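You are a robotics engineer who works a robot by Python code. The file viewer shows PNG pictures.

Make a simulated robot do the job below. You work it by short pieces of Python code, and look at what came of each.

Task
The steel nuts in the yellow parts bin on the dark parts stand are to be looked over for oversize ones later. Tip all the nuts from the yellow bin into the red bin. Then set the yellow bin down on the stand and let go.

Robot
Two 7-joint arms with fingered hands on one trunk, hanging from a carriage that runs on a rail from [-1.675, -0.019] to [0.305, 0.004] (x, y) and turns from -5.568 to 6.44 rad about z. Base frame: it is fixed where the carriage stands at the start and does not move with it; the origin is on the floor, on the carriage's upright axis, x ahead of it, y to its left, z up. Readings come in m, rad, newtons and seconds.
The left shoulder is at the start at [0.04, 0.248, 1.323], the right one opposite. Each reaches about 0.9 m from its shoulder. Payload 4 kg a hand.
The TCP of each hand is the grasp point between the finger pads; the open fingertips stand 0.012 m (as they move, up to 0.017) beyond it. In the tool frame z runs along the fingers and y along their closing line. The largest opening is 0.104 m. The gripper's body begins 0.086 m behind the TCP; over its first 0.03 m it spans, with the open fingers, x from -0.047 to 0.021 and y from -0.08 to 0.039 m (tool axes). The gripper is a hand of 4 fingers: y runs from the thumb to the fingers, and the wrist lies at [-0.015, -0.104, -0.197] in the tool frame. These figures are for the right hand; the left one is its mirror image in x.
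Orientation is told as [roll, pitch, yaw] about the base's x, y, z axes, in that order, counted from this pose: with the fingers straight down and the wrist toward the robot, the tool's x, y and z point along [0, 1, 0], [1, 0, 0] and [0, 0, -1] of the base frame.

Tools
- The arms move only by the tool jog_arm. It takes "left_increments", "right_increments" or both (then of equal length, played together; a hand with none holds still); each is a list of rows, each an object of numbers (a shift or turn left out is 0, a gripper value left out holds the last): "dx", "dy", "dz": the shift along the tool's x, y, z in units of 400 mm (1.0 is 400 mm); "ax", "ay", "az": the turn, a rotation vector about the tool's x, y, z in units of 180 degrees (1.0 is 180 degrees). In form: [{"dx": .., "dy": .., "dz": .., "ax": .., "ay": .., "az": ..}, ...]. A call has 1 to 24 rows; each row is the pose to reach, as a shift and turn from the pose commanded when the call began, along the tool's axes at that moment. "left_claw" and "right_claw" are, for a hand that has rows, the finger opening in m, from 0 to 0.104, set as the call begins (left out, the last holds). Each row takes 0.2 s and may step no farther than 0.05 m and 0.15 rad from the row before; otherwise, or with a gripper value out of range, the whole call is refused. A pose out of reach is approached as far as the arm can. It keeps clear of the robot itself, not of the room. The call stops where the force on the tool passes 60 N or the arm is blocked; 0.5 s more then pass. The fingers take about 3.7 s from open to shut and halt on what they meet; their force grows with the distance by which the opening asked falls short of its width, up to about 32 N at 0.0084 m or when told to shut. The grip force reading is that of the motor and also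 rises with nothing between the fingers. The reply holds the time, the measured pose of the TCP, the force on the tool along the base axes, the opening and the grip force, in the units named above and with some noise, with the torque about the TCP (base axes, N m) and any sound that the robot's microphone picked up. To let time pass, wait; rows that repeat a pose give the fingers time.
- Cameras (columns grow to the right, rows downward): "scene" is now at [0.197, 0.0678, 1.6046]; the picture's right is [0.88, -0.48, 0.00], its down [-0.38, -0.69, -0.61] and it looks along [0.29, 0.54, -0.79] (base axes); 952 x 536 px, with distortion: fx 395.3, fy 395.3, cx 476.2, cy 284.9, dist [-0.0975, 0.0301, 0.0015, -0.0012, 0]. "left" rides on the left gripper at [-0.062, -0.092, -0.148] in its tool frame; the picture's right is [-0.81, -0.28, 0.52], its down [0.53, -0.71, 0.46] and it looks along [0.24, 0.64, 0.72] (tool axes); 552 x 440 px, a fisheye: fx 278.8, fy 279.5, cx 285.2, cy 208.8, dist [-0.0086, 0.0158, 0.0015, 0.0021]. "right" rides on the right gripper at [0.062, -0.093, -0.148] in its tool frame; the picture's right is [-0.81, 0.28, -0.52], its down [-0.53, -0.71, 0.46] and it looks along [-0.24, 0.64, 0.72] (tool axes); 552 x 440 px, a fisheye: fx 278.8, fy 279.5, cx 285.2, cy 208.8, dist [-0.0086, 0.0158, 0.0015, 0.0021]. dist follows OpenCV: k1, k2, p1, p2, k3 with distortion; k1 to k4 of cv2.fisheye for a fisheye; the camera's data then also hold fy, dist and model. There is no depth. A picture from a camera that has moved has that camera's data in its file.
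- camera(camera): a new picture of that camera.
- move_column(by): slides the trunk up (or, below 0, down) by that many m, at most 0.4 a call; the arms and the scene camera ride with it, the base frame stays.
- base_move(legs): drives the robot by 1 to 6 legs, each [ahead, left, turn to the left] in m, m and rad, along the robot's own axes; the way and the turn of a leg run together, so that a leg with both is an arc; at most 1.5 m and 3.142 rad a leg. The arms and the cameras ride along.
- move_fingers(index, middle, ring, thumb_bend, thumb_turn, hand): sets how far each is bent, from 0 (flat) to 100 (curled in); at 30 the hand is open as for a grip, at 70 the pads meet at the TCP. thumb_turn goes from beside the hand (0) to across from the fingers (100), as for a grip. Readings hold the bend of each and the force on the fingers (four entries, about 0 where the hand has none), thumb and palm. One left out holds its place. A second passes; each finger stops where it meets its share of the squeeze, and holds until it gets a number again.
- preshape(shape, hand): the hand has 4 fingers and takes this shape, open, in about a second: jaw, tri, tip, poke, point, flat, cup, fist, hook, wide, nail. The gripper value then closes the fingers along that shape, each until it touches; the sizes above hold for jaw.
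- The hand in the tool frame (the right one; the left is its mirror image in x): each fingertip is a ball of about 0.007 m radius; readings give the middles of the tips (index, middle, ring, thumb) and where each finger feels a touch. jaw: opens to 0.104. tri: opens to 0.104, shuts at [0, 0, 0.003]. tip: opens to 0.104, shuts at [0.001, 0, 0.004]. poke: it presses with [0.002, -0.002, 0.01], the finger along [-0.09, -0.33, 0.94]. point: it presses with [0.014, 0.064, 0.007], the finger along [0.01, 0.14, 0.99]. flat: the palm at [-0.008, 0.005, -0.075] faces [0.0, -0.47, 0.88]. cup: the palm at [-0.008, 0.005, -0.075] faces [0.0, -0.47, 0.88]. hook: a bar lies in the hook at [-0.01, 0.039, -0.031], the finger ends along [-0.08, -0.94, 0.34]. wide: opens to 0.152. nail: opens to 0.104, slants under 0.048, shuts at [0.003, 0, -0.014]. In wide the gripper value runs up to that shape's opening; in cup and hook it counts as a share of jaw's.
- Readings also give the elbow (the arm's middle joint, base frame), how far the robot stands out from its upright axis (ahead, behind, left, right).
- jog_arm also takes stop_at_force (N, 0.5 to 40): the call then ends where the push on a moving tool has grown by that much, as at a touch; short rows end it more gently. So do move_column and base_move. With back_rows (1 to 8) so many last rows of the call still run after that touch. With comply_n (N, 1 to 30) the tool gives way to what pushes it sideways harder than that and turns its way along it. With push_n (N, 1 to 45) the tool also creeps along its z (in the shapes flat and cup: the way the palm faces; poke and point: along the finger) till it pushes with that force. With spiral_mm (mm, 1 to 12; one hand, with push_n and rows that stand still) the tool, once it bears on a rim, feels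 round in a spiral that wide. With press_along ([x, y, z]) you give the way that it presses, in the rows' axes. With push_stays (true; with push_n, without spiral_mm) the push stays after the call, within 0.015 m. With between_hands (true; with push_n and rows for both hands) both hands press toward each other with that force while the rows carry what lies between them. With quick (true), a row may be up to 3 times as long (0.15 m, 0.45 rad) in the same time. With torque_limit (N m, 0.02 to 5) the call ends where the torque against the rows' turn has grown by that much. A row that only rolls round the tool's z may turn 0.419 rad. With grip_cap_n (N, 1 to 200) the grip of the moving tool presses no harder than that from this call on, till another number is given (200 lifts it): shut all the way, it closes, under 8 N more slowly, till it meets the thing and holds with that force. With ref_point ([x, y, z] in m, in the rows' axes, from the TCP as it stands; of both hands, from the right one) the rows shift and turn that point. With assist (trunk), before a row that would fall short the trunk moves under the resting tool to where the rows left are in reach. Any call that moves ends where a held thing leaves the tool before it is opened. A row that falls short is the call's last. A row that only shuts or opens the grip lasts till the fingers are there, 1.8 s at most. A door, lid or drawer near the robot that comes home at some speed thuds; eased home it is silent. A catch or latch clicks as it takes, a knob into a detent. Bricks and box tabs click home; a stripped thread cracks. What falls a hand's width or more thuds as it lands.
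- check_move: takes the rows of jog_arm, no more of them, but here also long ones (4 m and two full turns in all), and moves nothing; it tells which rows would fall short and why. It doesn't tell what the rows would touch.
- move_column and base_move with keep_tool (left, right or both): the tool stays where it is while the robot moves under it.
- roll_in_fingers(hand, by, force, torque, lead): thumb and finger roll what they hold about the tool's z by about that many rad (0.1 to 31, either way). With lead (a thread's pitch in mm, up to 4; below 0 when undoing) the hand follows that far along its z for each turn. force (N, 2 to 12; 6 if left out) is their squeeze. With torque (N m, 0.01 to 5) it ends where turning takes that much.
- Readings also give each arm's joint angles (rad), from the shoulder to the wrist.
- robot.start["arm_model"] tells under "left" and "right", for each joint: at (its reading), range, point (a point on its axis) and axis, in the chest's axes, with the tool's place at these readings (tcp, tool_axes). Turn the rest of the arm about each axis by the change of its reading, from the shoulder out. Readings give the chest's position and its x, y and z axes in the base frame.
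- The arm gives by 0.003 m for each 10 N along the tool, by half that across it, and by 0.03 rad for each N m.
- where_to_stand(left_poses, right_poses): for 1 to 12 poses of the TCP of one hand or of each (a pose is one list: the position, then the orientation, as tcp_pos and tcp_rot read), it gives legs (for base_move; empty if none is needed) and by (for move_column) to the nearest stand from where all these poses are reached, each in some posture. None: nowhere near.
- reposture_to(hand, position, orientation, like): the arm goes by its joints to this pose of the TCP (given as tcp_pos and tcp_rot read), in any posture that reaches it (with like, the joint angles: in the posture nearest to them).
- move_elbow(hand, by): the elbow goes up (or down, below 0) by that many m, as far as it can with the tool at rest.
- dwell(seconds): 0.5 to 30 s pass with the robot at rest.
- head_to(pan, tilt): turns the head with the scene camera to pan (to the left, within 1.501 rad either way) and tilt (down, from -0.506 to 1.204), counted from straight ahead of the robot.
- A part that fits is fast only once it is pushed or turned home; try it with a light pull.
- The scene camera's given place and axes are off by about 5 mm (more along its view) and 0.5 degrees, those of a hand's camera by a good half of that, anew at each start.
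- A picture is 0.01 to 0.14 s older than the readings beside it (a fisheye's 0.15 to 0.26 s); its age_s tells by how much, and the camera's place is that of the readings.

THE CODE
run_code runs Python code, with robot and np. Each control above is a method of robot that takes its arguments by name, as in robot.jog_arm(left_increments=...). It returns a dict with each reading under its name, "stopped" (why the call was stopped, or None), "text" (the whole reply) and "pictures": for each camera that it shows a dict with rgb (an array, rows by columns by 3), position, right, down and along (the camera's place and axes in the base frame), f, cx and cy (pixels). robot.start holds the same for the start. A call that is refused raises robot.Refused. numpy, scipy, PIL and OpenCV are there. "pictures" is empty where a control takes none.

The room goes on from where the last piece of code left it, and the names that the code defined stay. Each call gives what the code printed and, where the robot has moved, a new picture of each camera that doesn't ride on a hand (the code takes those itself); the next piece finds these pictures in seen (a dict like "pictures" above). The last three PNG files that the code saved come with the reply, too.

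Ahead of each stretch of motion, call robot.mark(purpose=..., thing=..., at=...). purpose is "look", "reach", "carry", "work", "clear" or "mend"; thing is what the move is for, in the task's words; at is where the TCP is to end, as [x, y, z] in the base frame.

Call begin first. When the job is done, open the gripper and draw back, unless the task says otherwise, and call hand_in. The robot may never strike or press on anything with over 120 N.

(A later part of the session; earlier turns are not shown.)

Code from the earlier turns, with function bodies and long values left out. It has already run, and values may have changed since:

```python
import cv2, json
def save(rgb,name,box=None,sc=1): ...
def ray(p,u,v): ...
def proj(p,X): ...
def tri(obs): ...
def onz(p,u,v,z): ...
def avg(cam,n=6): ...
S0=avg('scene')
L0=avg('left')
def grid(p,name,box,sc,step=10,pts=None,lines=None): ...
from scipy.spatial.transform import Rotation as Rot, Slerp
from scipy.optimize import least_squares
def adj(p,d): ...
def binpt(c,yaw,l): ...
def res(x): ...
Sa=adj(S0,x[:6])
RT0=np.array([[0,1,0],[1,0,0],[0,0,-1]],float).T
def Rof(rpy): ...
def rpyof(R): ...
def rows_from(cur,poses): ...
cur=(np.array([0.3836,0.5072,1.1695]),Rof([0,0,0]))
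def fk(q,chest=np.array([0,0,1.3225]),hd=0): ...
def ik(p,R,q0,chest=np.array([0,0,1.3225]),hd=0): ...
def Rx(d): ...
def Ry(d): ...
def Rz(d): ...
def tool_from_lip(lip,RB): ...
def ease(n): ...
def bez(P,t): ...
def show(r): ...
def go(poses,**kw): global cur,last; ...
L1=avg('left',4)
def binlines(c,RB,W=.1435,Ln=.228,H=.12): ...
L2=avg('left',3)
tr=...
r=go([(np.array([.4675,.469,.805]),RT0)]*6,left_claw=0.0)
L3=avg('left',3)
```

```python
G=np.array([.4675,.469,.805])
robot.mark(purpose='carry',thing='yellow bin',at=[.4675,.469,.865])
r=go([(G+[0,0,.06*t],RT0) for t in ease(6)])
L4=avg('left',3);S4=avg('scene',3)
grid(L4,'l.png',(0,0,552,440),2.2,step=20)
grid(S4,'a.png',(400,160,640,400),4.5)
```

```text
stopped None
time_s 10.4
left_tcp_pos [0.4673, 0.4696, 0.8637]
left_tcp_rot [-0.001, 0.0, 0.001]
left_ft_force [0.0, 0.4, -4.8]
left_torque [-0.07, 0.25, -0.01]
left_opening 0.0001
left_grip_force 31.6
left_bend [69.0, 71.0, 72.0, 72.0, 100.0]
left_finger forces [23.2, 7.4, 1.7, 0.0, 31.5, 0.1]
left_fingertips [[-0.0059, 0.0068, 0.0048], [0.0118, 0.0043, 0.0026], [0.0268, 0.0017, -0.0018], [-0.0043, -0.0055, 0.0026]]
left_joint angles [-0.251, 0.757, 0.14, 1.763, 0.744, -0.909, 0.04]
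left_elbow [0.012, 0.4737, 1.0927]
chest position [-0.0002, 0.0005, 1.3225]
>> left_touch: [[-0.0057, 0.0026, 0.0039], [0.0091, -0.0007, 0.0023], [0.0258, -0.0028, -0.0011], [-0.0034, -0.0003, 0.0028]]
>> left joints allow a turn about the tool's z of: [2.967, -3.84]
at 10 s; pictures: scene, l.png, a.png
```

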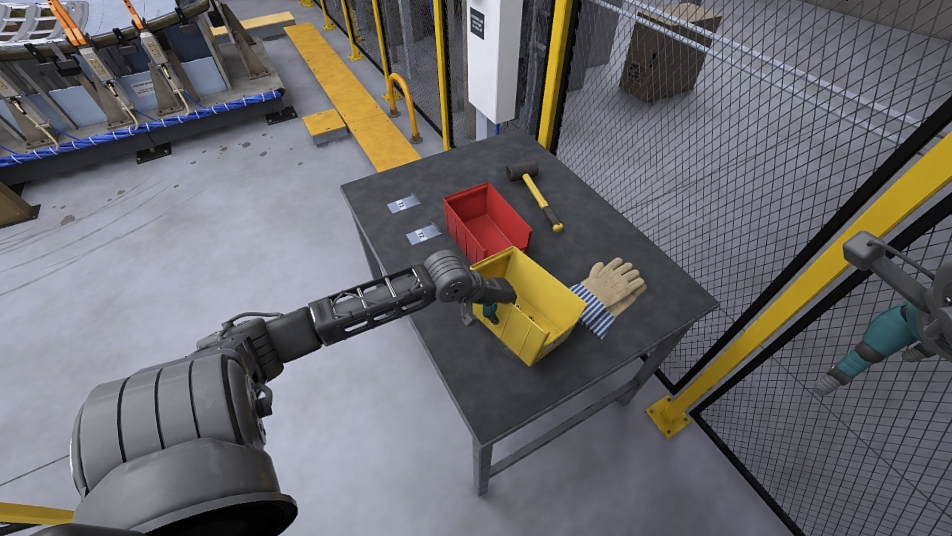

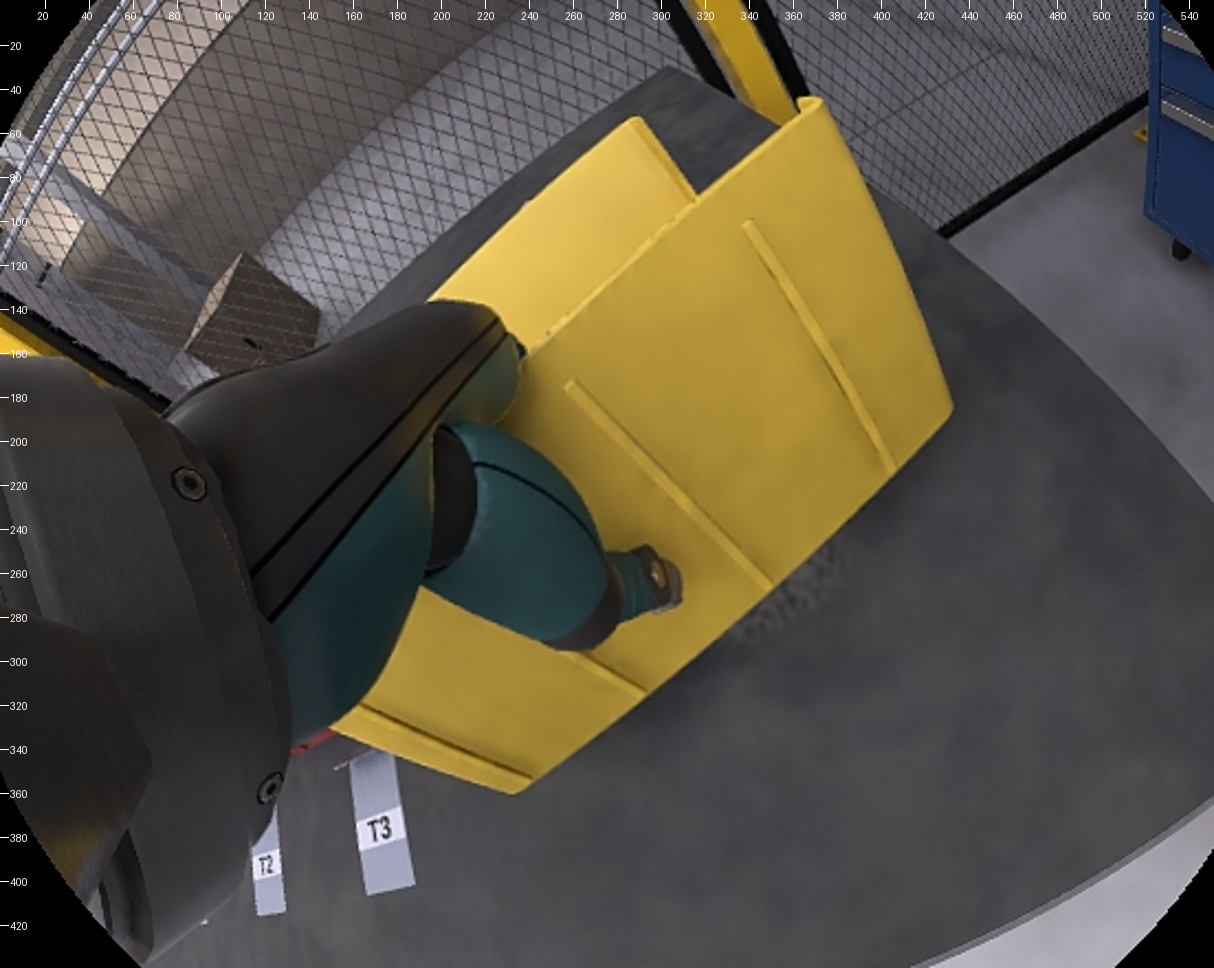

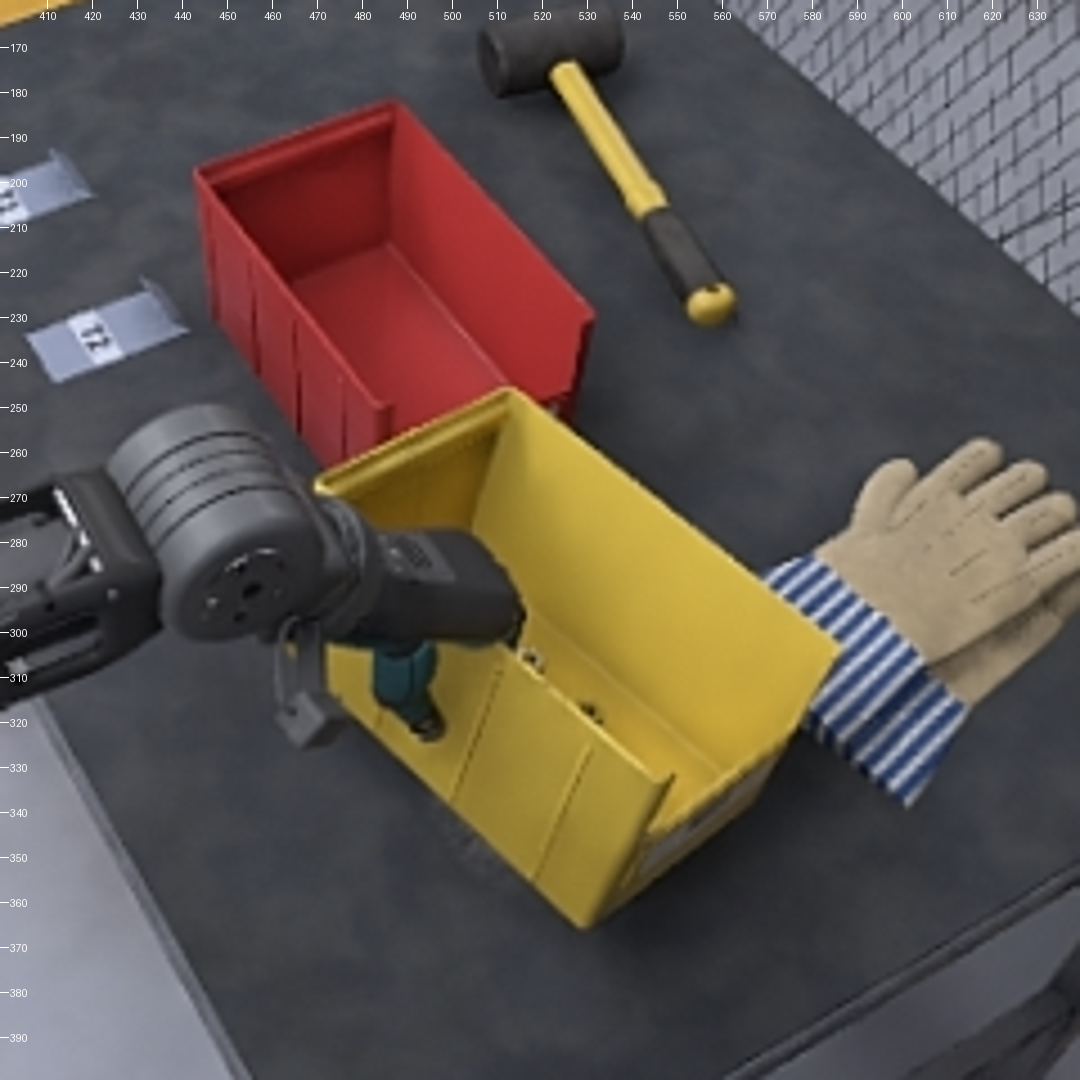

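```python
# bin model, origin at bottom centre; from the triangulated points
O=np.array([.5395,.4645,.7635])
BP={'FFT':[.072,-.116,.12],'FNT':[-.072,-.116,.12],'BNT':[-.072,.116,.12],'BFT':[.072,.116,.12],
'FNB':[-.072,-.116,0],'BNB':[-.072,.116,0],'FFB':[.072,-.116,0],'BFB':[.072,.116,0],
'flN':np.array([.4785,.3467,.883])-O,'r3t':np.array([.465,.4438,.871])-O,'r4t':np.array([.466,.3852,.871])-O,
'r3b':np.array([.4645,.4435,.766])-O,'r4b':np.array([.4657,.3855,.766])-O,'r2b':np.array([.464,.5015,.766])-O,'r1b':np.array([.4635,.5595,.766])-O}
BP={k:np.array(v,float) for k,v in BP.items()}
def fitbin(obs,c0,R0_):
    def f(x):
        R=Rot.from_rotvec(x[3:]).as_matrix()@R0_
        return np.concatenate([(proj(p,x[:3]+R@BP[k])[0]-uv) for p,k,uv in obs])
    so=least_squares(f,np.r_[c0,0,0,0],loss='soft_l1')
    R=Rot.from_rotvec(so.x[3:]).as_matrix()@R0_
    print('c',so.x[:3],'rotvec deg',Rot.from_matrix(R).as_rotvec(degrees=True),'res',np.round(np.abs(so.fun).max(),1),np.round(so.fun.std(),2))
    return so.x[:3],R
c3,R3=fitbin([(L3,'FFT',(307,4.5)),(L3,'flN',(410,41.5)),(L3,'r3t',(258,192)),(L3,'r4t',(366.5,115.5)),(L3,'r3b',(342,263)),(L3,'r4b',(409,220)),(L3,'r2b',(279,299.5)),(L3,'r1b',(226,327))],O,np.eye(3))
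oL=[(L4,'FFT',(289,52.5)),(L4,'r3t',(258,174)),(L4,'r4t',(339,100.5)),(L4,'r3b',(350.5,266.5)),(L4,'r4b',(405.5,214)),(L4,'r2b',(292,314)),(L4,'r1b',(240,354))]
oS=[(S4,'FFT',(586.5,304)),(S4,'BFT',(513,245.3)),(S4,'BNT',(469,267)),(S4,'FNT',(545.5,335)),(S4,'FNB',(529.5,366.3))]
c4,R4=fitbin(oL,O+[0,0,.05],np.eye(3))
fitbin(oS,O+[0,0,.05],np.eye(3))
c4,R4=fitbin(oL+oS,O+[0,0,.05],np.eye(3))
for k in ['FFB','BFB','FNB','BNB','FNT','BNT']: print(k,c4+R4@BP[k])
tp=np.array(r['left_tcp_pos'])
print('tcp in bin',R4.T@(tp-c4),'before',R3.T@(np.array([.4682,.4701,.8051])-c3))
for y in [-.02,0,.02,.04,.06]: print('rim in tool',RT0.T@(c4+R4@np.array([-.0715,y,.12])-tp))
rr=[robot.camera(camera='left') for i in range(10)]
print([k for k in rr[0]])
if 'left_ft_force' in rr[0]:
    print(np.mean([q['left_ft_force'] for q in rr],0),np.mean([q['left_torque'] for q in rr],0),rr[-1]['time_s'],rr[-1]['left_finger forces'],rr[-1]['left_fingertips'])
L5=rr[-1]['pictures']['left']
grid(L5,'l.png',(0,0,552,440),2.2,step=20,lines=binlines(c4,R4,.144,.232))
```

```text
c [0.5396 0.4645 0.7649] rotvec deg [ 0.1109 -0.0978  0.0851] res 0.9 0.48
c [0.5264 0.4771 0.8011] rotvec deg [-0.5548 13.4483 12.337 ] res 1.2 0.52
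c [0.5335 0.4855 0.791 ] rotvec deg [ 0.379  11.009  13.0582] res 0.6 0.33
c [0.5262 0.4776 0.8018] rotvec deg [-0.4642 13.072  12.6837] res 1.8 0.78
FFB [0.6199 0.38   0.7836]
BFB [0.5692 0.6063 0.7875]
FNB [0.4832 0.3488 0.816 ]
BNB [0.4324 0.5751 0.82  ]
FNT [0.51   0.3527 0.9329]
BNT [0.4593 0.5791 0.9369]
tcp in bin [-0.0716  0.0062  0.0469] before [-0.0713  0.0058  0.0403]
rim in tool [-0.0231  0.0222 -0.0707]
rim in tool [-0.0036  0.0178 -0.0711]
rim in tool [ 0.0159  0.0134 -0.0714]
rim in tool [ 0.0354  0.009  -0.0718]
rim in tool [ 0.055   0.0047 -0.0721]
['stopped', 'text', 'taken', 'pictures']
at 10 s; pictures: l.png
```

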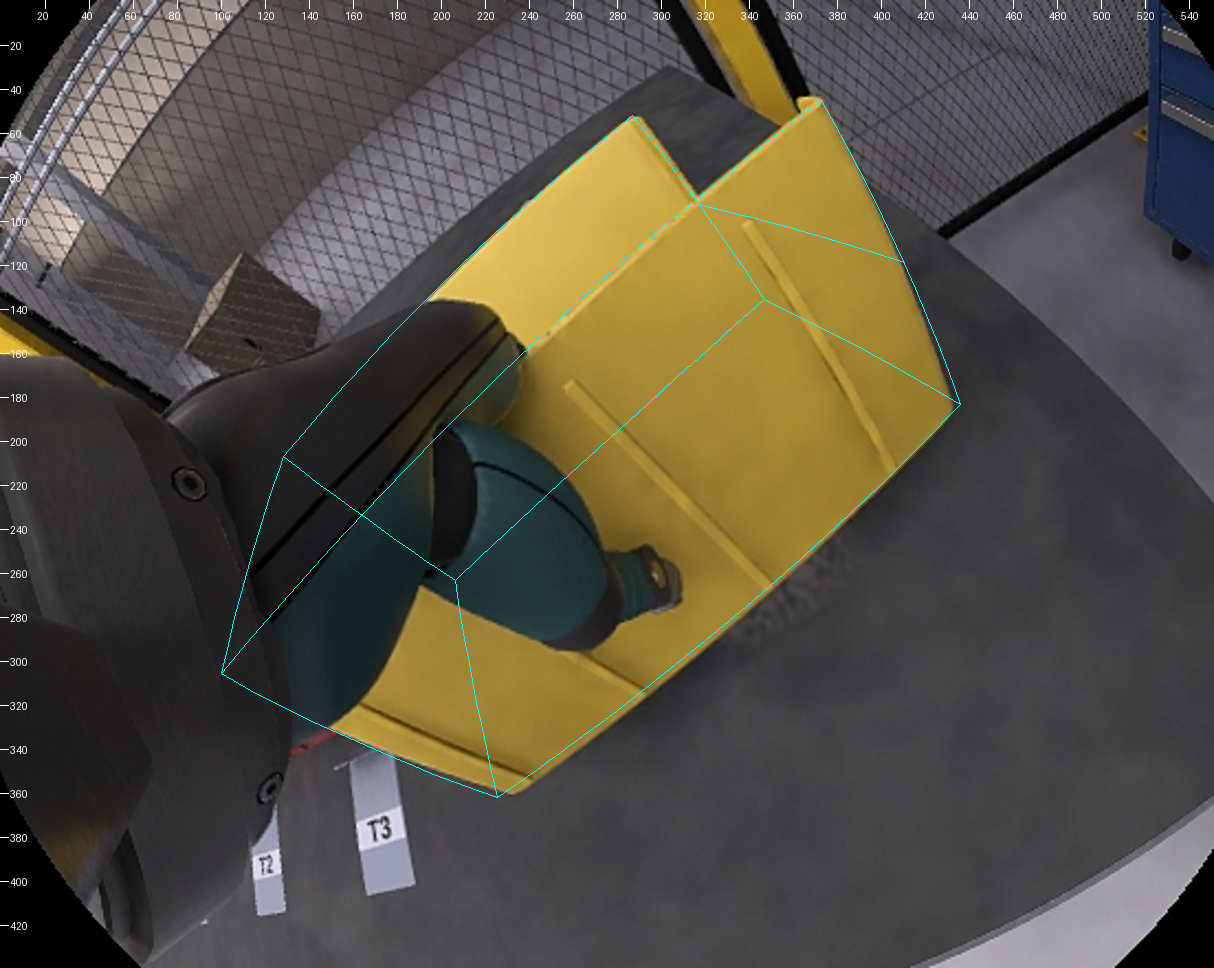

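```python
r=robot.dwell(seconds=1.0);show(r)
L6=avg('left',3)
def track(pa,pb,pts):
    a=cv2.cvtColor(pa['rgb'],cv2.COLOR_RGB2GRAY);b=cv2.cvtColor(pb['rgb'],cv2.COLOR_RGB2GRAY)
    q,st,er=cv2.calcOpticalFlowPyrLK(a,b,np.array(pts,np.float32).reshape(-1,1,2),None,winSize=(17,17),maxLevel=2)
    return q[:,0]
pts=[o[2] for o in oL]
print(track(L4,L6,pts)-pts)
```

```text
stopped None
time_s 11.4
left_tcp_pos [0.4675, 0.4691, 0.8635]
left_tcp_rot [-0.001, 0.0, 0.001]
left_ft_force [0.4, 1.2, -4.0]
left_torque [-0.06, 0.25, 0.04]
left_opening 0.0001
left_grip_force 31.8
left_bend [69.0, 71.0, 72.0, 72.0, 100.0]
left_finger forces [24.2, 8.0, 2.2, 0.0, 33.6, 0.0]
left_fingertips [[-0.0059, 0.0068, 0.0048], [0.0118, 0.0043, 0.0026], [0.0268, 0.0017, -0.0018], [-0.0027, -0.0058, 0.0017]]
left_joint angles [-0.25, 0.756, 0.138, 1.763, 0.742, -0.909, 0.04]
left_elbow [0.012, 0.4737, 1.0927]
chest position [-0.0002, 0.0004, 1.3225]
>> left_mean force: [-0.12, -0.02, -4.12]
>> left_touch: [[-0.0073, 0.0028, 0.0042], [0.0112, -0.0003, 0.0021], [0.0257, -0.0034, -0.0026], [-0.0024, -0.0016, 0.0036]]
>> right_mean force: [0.29, 0.06, -0.04]
[[ 2.6604 -1.0265]
 [ 0.5829  1.1026]
 [ 1.1771  0.5531]
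 [-0.0078  0.5892]
 [ 1.2408  1.0367]
 [-0.6899 -0.2932]
 [-0.8419 -1.5201]]
at 11 s; pictures: scene
```

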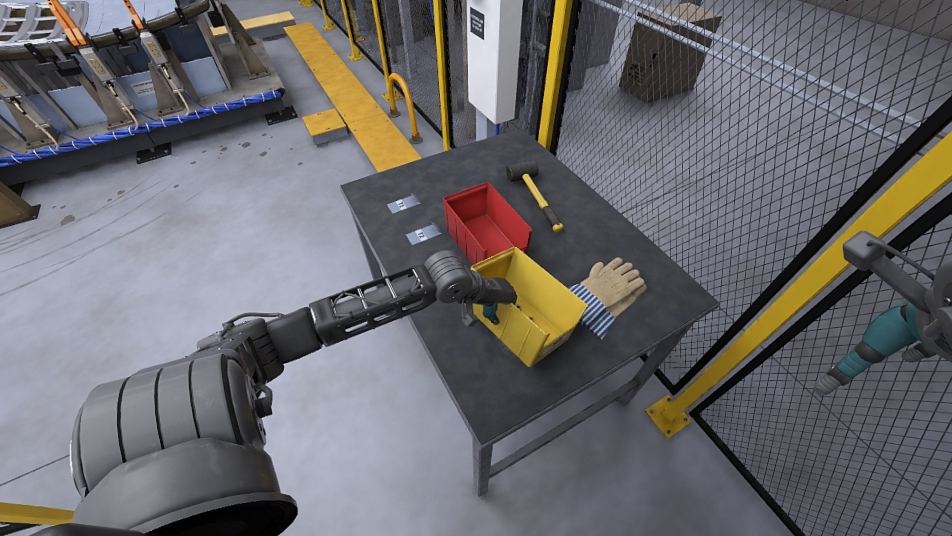

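```python
q=track(L4,L6,pts)
oL6=[(L6,o[1],uv) for o,uv in zip(oL,q)]
ca,Ra_=fitbin(oL,c4,R4);cb,Rb_=fitbin(oL6,c4,R4)
def camtool(p):
    # TCP pose from the camera's pose
    Rc=np.array([p['right'],p['down'],p['along']]).T
    Rc0=np.array([L0['right'],L0['down'],L0['along']]).T
    R=Rc@Rc0.T@RT0
    off=RT0.T@(L0['position']-np.array([0.3838,0.5076,1.1695]))
    return p['position']-R@off,R
for p,c,R in [(L3,c3,R3),(L4,ca,Ra_),(L6,cb,Rb_)]:
    t,Rt=camtool(p);print(t,R.T@(t-c),Rot.from_matrix(RT0@Rt.T@R).as_rotvec(degrees=True))
im=np.hstack([p['rgb'][130:340,180:380] for p in (L3,L4,L6)])
save(im,'l.png',None,2.6)
```

```text
c [0.5264 0.4771 0.8011] rotvec deg [-0.5548 13.4483 12.337 ] res 1.2 0.52
c [0.5268 0.4756 0.8008] rotvec deg [-0.5689 13.4992 11.3787] res 1.3 0.64
[0.467  0.4691 0.8055] [-0.0725  0.0047  0.0407] [ 0.1771 -0.0195  0.373 ]
[0.4655 0.4698 0.8643] [-0.074   0.0068  0.0473] [-0.4755 13.2609 12.2363]
[0.4658 0.4693 0.8642] [-0.0741  0.0067  0.0474] [-0.4852 13.3095 11.2784]
at 11 s; pictures: l.png
```

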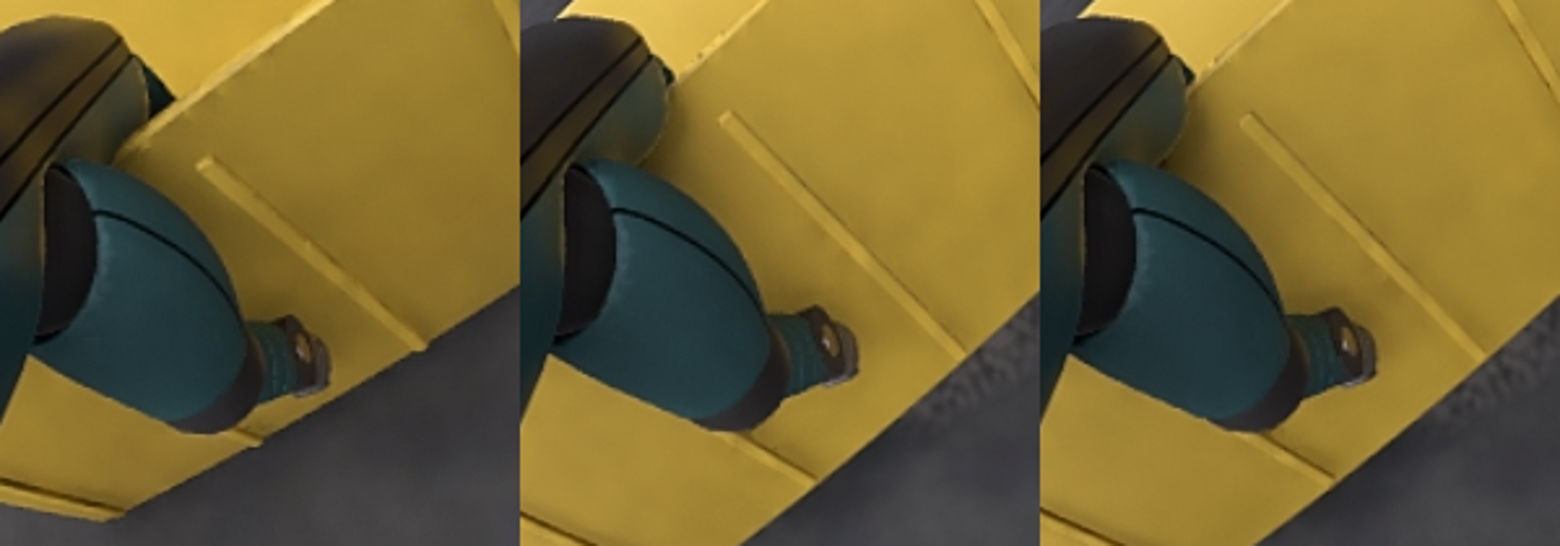

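```python
gB=np.array([-.072,.0065,.047]);QB=np.array([.05,-.113,.065])
def rv(v): return Rot.from_rotvec(v,degrees=True).as_matrix()
Dnow=rv([-.5,13.3,11.3]);Dexp=rv([0,13,-2])
# red bin from raw cameras
for k,uv in [('BNT',(442.5,197.3)),('BFT',(487,181.5)),('FFT',(532,230)),('FNT',(483.5,250.7))]:
    print(k,onz(S0,*uv,.886),onz(Sa,*uv,.884))
print(tri([(S0,532,230),(L0,263,221.5)]),tri([(S0,442.5,197.3),(L0,199.5,323.5)]))
RC=np.array([.604,.760,.764]);RR=Rz(.7)
def surf(W=.147,Ln=.232,H=.12,st=.006):
    xs=np.linspace(-W/2,W/2,int(W/st));ys=np.linspace(-Ln/2,Ln/2,int(Ln/st));zs=np.linspace(0,H,int(H/st))
    P=[(x,y,0) for x in xs for y in ys]+[(x,y,z) for x in (xs[0],xs[-1]) for y in ys for z in zs]
    P+=[(x,ys[-1],z) for x in xs for z in zs]+[(x,ys[0],z) for x in xs for z in zs if z<.067 or abs(x)>.058]+[(x,ys[-1]-d,H-.008) for x in xs for d in (.007,.014)]
    return np.array(P)
SP=surf()
from scipy.spatial import cKDTree
RTree=cKDTree(RC+SP@RR.T)
def binpose(p,R,D):
    RB=R@RT0.T@D;return p-RB@gB,RB
def clear(p,R,D):
    c,RB=binpose(p,R,D);return RTree.query(c+SP@RB.T)[0].min()
def tool_for(Q,RB,D): return (np.array(Q)+RB@(gB-QB),RB@D.T@RT0)
def RBof(th,lam=13,psi=7): return Rz(psi)@Ry(lam)@Rx(th)
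def slerp(Ra,Rb,t): return Ra@Rot.from_rotvec(Rot.from_matrix(Ra.T@Rb).as_rotvec()*t).as_matrix()
pe,Re=tool_for((.604,.79,.975),RBof(62),Dexp);print(pe,np.degrees(rpyof(Re)))
pathA=[]
for t in ease(22):
    pathA.append((bez([cur[0],cur[0]+[0,0,.2],(pe[0],.58,1.07),pe],t),slerp(cur[1],Re,t**2.2)))
prev=cur
for p,R in pathA:
    c,RB=binpose(p,R,Dexp)
    print(p,np.round(np.degrees(rpyof(R))),'Q',c+RB@QB,[round(clear(p,R,D),3) for D in (Dnow,Dexp,rv([0,15,-15]))],round(np.linalg.norm(p-prev[0]),3),round(Rot.from_matrix(prev[1].T@R).magnitude(),3));prev=(p,R)
pour=[tool_for((.604,.8,z),RBof(th),Dexp) for th,z in [(80,.94),(95,.92),(110,.92),(125,.92),(135,.92),(145,.92)]]
for p,R in pour: print(p,np.round(np.degrees(rpyof(R))),round(clear(p,R,Dexp),3),'wrist',p+R@[.015,-.104,-.197],'cam',p+R@[-.062,-.092,-.148])
print(robot.check_move(left_increments=rows_from(cur,pathA[1::2]+pour))['text'])
```

```text
BNT [0.5319 0.8781 0.886 ] [0.532  0.8786 0.884 ]
BFT [0.6769 0.8804 0.886 ] [0.6766 0.8796 0.884 ]
FFT [0.6793 0.6484 0.886 ] [0.6788 0.6471 0.884 ]
FNT [0.5327 0.6447 0.886 ] [0.5325 0.6443 0.884 ]
(array([0.6793, 0.6482, 0.887 ]), [0.0006258518438628357, 0.0006258518438628107]) (array([0.5349, 0.886 , 0.8784]), [0.0005014845103761676, 0.0005014845103760929])
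[0.4989 0.8496 1.097 ] [60.3456  4.9566 -3.5457]
[0.4675 0.4691 0.8763] [ 0.  0. -0.] Q [0.5862 0.3454 0.8669] [np.float64(0.04), np.float64(0.067), np.float64(0.075)] 0.011 0.0
[0.4677 0.4697 0.8908] [ 0.  0. -0.] Q [0.5864 0.346  0.8812] [np.float64(0.04), np.float64(0.066), np.float64(0.075)] 0.015 0.001
[0.468  0.471  0.9079] [ 0.  0. -0.] Q [0.5867 0.3473 0.898 ] [np.float64(0.039), np.float64(0.065), np.float64(0.074)] 0.017 0.003
[0.4687 0.4735 0.9267] [ 1.  0. -0.] Q [0.5873 0.3498 0.9161] [np.float64(0.041), np.float64(0.062), np.float64(0.072)] 0.019 0.005
[0.4696 0.4776 0.9465] [ 1.  0. -0.] Q [0.5881 0.3539 0.9346] [np.float64(0.036), np.float64(0.057), np.float64(0.068)] 0.02 0.009
[0.471  0.4838 0.9663] [ 2.  0. -0.] Q [0.5893 0.3601 0.9526] [np.float64(0.033), np.float64(0.055), np.float64(0.066)] 0.021 0.015
[0.4728 0.4925 0.9855] [ 3.  0. -0.] Q [0.5908 0.3688 0.969 ] [np.float64(0.043), np.float64(0.059), np.float64(0.069)] 0.021 0.022
[0.475  0.504  1.0034] [ 5.  0. -0.] Q [0.5926 0.3806 0.9831] [np.float64(0.06), np.float64(0.069), np.float64(0.076)] 0.021 0.03
[0.4775 0.5188 1.0196] [ 7.  0. -1.] Q [0.5947 0.3958 0.9943] [np.float64(0.08), np.float64(0.084), np.float64(0.083)] 0.022 0.039
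[0.4803 0.5368 1.0338] [10.  1. -1.] Q [0.5968 0.4147 1.0023] [np.float64(0.097), np.float64(0.1), np.float64(0.087)] 0.023 0.049
[0.4832 0.5582 1.0459] [13.  1. -1.] Q [0.599  0.4374 1.0071] [np.float64(0.109), np.float64(0.109), np.float64(0.097)] 0.025 0.058
[0.4861 0.5827 1.056 ] [17.  1. -2.] Q [0.601  0.4641 1.0088] [np.float64(0.113), np.float64(0.114), np.float64(0.105)] 0.027 0.068
[0.4889 0.6099 1.0643] [21.  1. -2.] Q [0.6027 0.4944 1.0078] [np.float64(0.107), np.float64(0.112), np.float64(0.109)] 0.029 0.076
[0.4914 0.6394 1.071 ] [26.  2. -2.] Q [0.6041 0.528  1.0048] [np.float64(0.094), np.float64(0.104), np.float64(0.099)] 0.03 0.083
[0.4936 0.6703 1.0765] [31.  2. -2.] Q [0.6051 0.5642 1.0004] [np.float64(0.077), np.float64(0.086), np.float64(0.079)] 0.031 0.088
[0.4954 0.7018 1.0811] [36.  3. -3.] Q [0.6057 0.602  0.9953] [np.float64(0.078), np.float64(0.069), np.float64(0.053)] 0.032 0.09
[0.4968 0.7329 1.0849] [41.  3. -3.] Q [0.6059 0.6402 0.9902] [np.float64(0.08), np.float64(0.07), np.float64(0.051)] 0.031 0.089
[0.4978 0.7627 1.0882] [46.  3. -3.] Q [0.6058 0.6775 0.9855] [np.float64(0.08), np.float64(0.069), np.float64(0.05)] 0.03 0.085
[0.4984 0.7901 1.0911] [51.  4. -3.] Q [0.6055 0.7124 0.9816] [np.float64(0.08), np.float64(0.069), np.float64(0.049)] 0.028 0.079
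[0.4987 0.8142 1.0935] [55.  4. -3.] Q [0.605  0.7436 0.9786] [np.float64(0.081), np.float64(0.069), np.float64(0.049)] 0.024 0.069
[0.4989 0.8343 1.0955] [58.  5. -4.] Q [0.6045 0.7698 0.9764] [np.float64(0.081), np.float64(0.07), np.float64(0.049)] 0.02 0.058
[0.4989 0.8496 1.097 ] [60.  5. -4.] Q [0.604 0.79  0.975] [np.float64(0.08), np.float64(0.061), np.float64(0.048)] 0.015 0.044
[0.5069 0.8268 1.0791] [78.  8. -6.] 0.038 wrist [0.3945 0.6477 1.1506] cam [0.3967 0.679  1.0641]
[0.512  0.7963 1.065 ] [92. 12. -6.] 0.034 wrist [0.3904 0.6113 1.0938] cam [0.3926 0.6632 1.0178]
[0.5154 0.765  1.0629] [107.  15.  -6.] 0.05 wrist [0.3832 0.5856 1.0493] cam [0.3868 0.6547 0.9886]
[0.5167 0.7351 1.0529] [122.  18.  -5.] 0.046 wrist [0.3734 0.5723 1.    ] cam [0.3799 0.6541 0.9584]
[0.5165 0.7169 1.0422] [132.  20.  -4.] 0.044 wrist [0.3657 0.5708 0.9663] cam [0.3748 0.6582 0.9388]
[0.5153 0.7009 1.0286] [142.  22.  -3.] 0.043 wrist [0.3574 0.5754 0.9329] cam [0.3696 0.6657 0.9202]
every row is in reach
left fingertips at the last pose, as now bent (base frame): [[0.523, 0.709, 1.026], [0.523, 0.693, 1.036], [0.522, 0.679, 1.042], [0.511, 0.705, 1.03]]
at 11 s; pictures: scene
```

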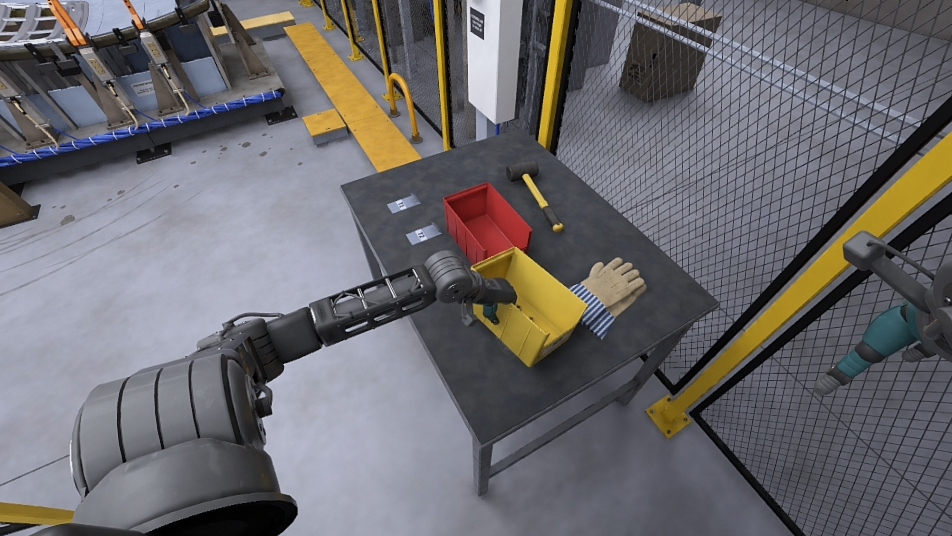

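```python
robot.mark(purpose='carry',thing='yellow bin',at=[float(v) for v in pe])
r=go(pathA)
L7=avg('left',3);S7=avg('scene',4)
c,RB=binpose(*cur,Dexp)
grid(L7,'l.png',(0,0,552,440),2.2,step=20,pts=[c+RB@v for v in BP.values()])
grid(S7,'a.png',(400,90,580,290),5.5)
```

```text
stopped None
time_s 16.3
left_tcp_pos [0.5007, 0.8496, 1.0972]
left_tcp_rot [1.053, 0.084, -0.065]
left_ft_force [-0.4, -0.2, -4.1]
left_torque [-0.04, 0.3, 0.0]
left_opening 0.0001
left_grip_force 32.3
left_bend [71.0, 70.0, 67.0, 70.0, 100.0]
left_finger forces [13.5, 8.8, 10.9, 0.0, 31.6, 0.1]
left_fingertips [[-0.006, 0.0035, 0.0031], [0.0093, 0.0068, 0.0041], [0.0278, 0.0099, 0.0023], [0.0037, -0.0068, 0.0023]]
left_joint angles [-0.023, 1.274, 0.098, 1.283, 0.468, -0.665, -0.386]
left_elbow [0.069, 0.5571, 1.2291]
chest position [-0.0008, 0.0002, 1.3236]
>> left_touch: [[-0.0059, -0.0011, 0.0017], [0.011, 0.0021, 0.0028], [0.0288, 0.0055, 0.0006], [0.0021, -0.003, 0.0034]]
>> left joints allow a turn about the tool's z of: [1.396, -2.443]
at 16 s; pictures: scene, l.png, a.png
```

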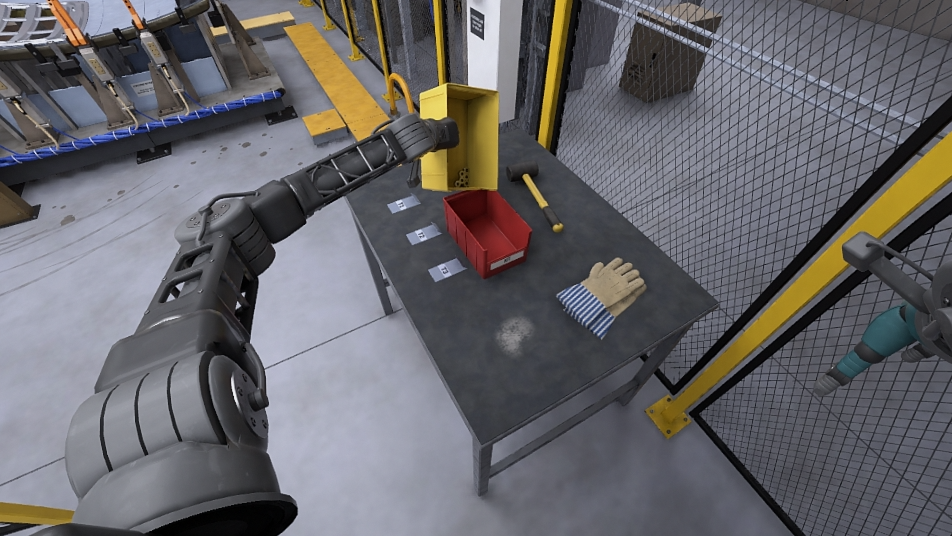

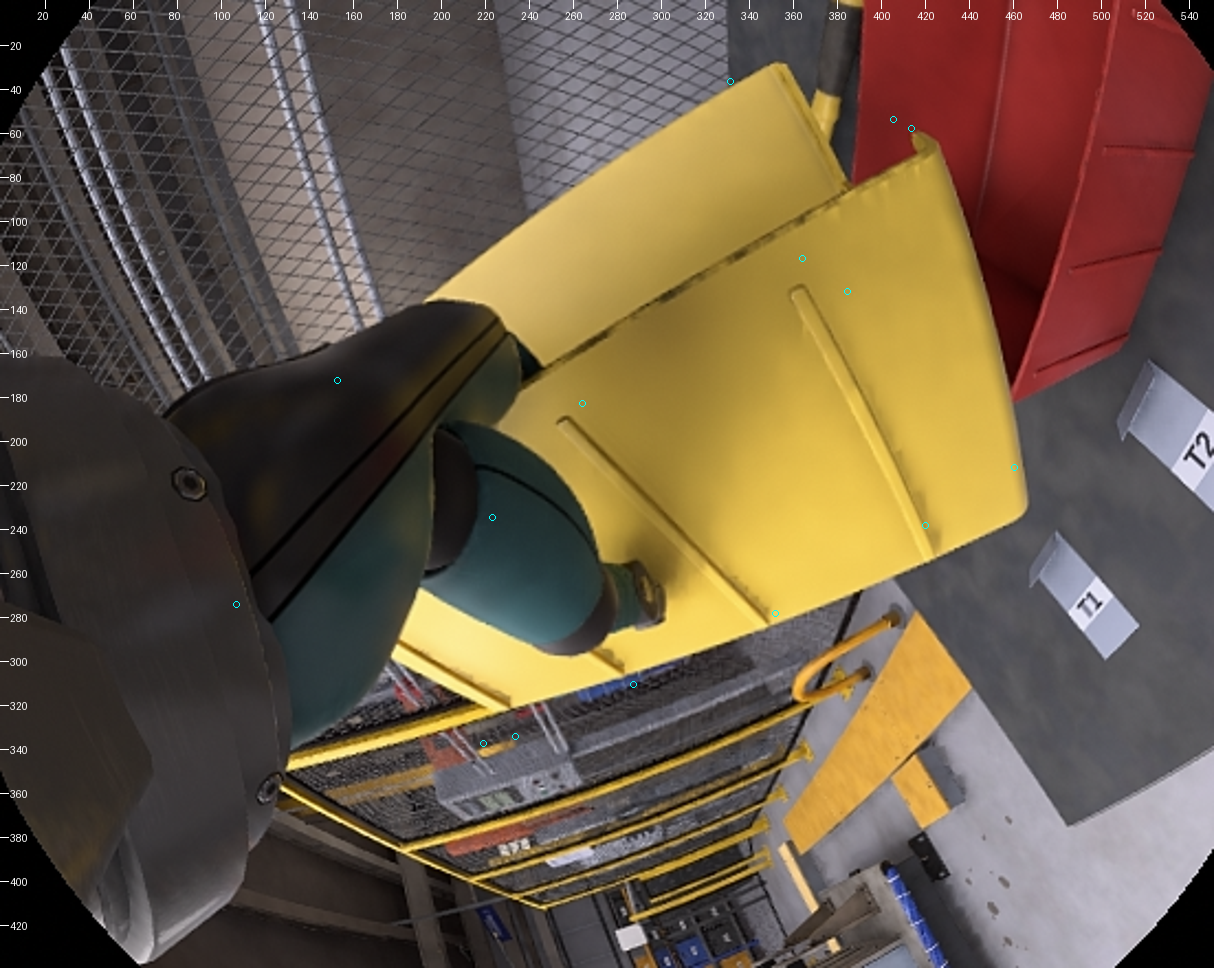

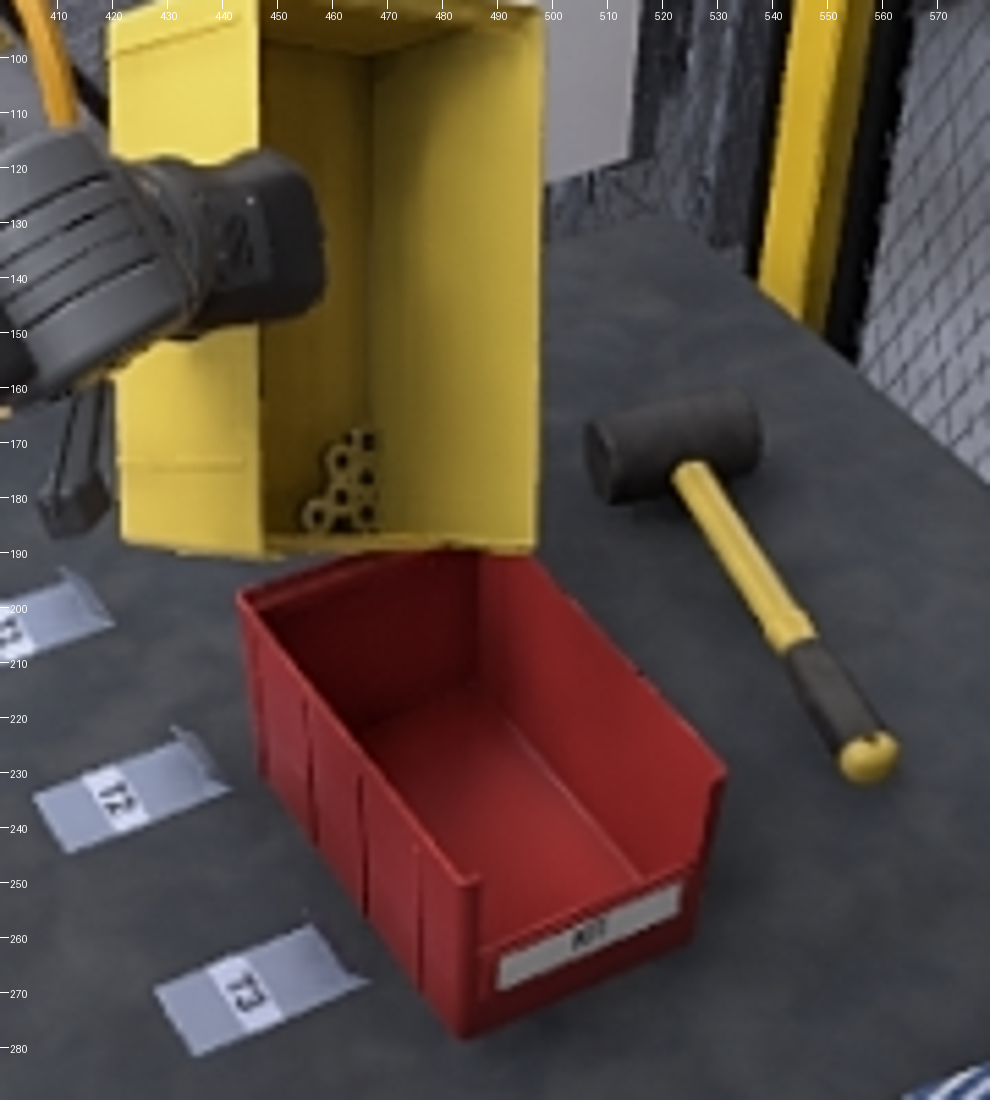

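```python
oL7=[(L7,'FFT',(354,27.5)),(L7,'flN',(414.5,59.5)),(L7,'r3t',(255,190.5)),(L7,'r4t',(361.5,130.5)),(L7,'r3b',(347.5,283)),(L7,'r4b',(421.5,253.5)),(L7,'r2b',(282.5,305)),(L7,'r1b',(229,321))]
oS7=[(S7,'FFT',(497,190)),(S7,'BFT',(498.5,91)),(S7,'BNT',(446.5,83)),(S7,'FNT',(447.3,191.3)),(S7,'FNB',(421.5,188))]
c7,R7=fitbin(oL7,c,RB)
fitbin(oS7,c,RB)
c7,R7=fitbin(oL7+oS7,c,RB)
def report(c,R,r):
    t=np.array(r['left_tcp_pos']);Rt=Rof(r['left_tcp_rot'])
    D=RT0@Rt.T@R;g=R.T@(t-c)
    print('g',g,'D',Rot.from_matrix(D).as_rotvec(degrees=True),'th,lam,psi',Rot.from_matrix(R).as_euler('xyz',degrees=True),'Q',c+R@QB)
    return g,D
g7,D7=report(c7,R7,r)
RC=np.array([.6055,.763,.765]);RTree=cKDTree(RC+SP@RR.T)
ln=binlines(c7,R7,.144,.232)+binlines(RC,RR,.144,.232)
grid(L7,'l.png',(0,0,552,440),2.2,step=20,lines=ln)
grid(S7,'a.png',(400,70,580,290),5,lines=ln)
```

```text
c [0.5558 0.8912 1.047 ] rotvec deg [58.8246 20.7685 -8.8909] res 2.3 0.83
c [0.5612 0.895  1.0437] rotvec deg [59.7998 19.2568 -9.142 ] res 0.7 0.35
c [0.556  0.8912 1.0469] rotvec deg [58.8692 20.7382 -8.9207] res 2.2 0.81
g [-0.0715  0.003   0.0468] D [ -1.6765  13.5912 -11.3526] th,lam,psi [60.089  21.4341  2.5738] Q [0.5836 0.7796 0.9677]
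at 16 s; pictures: l.png, a.png
```

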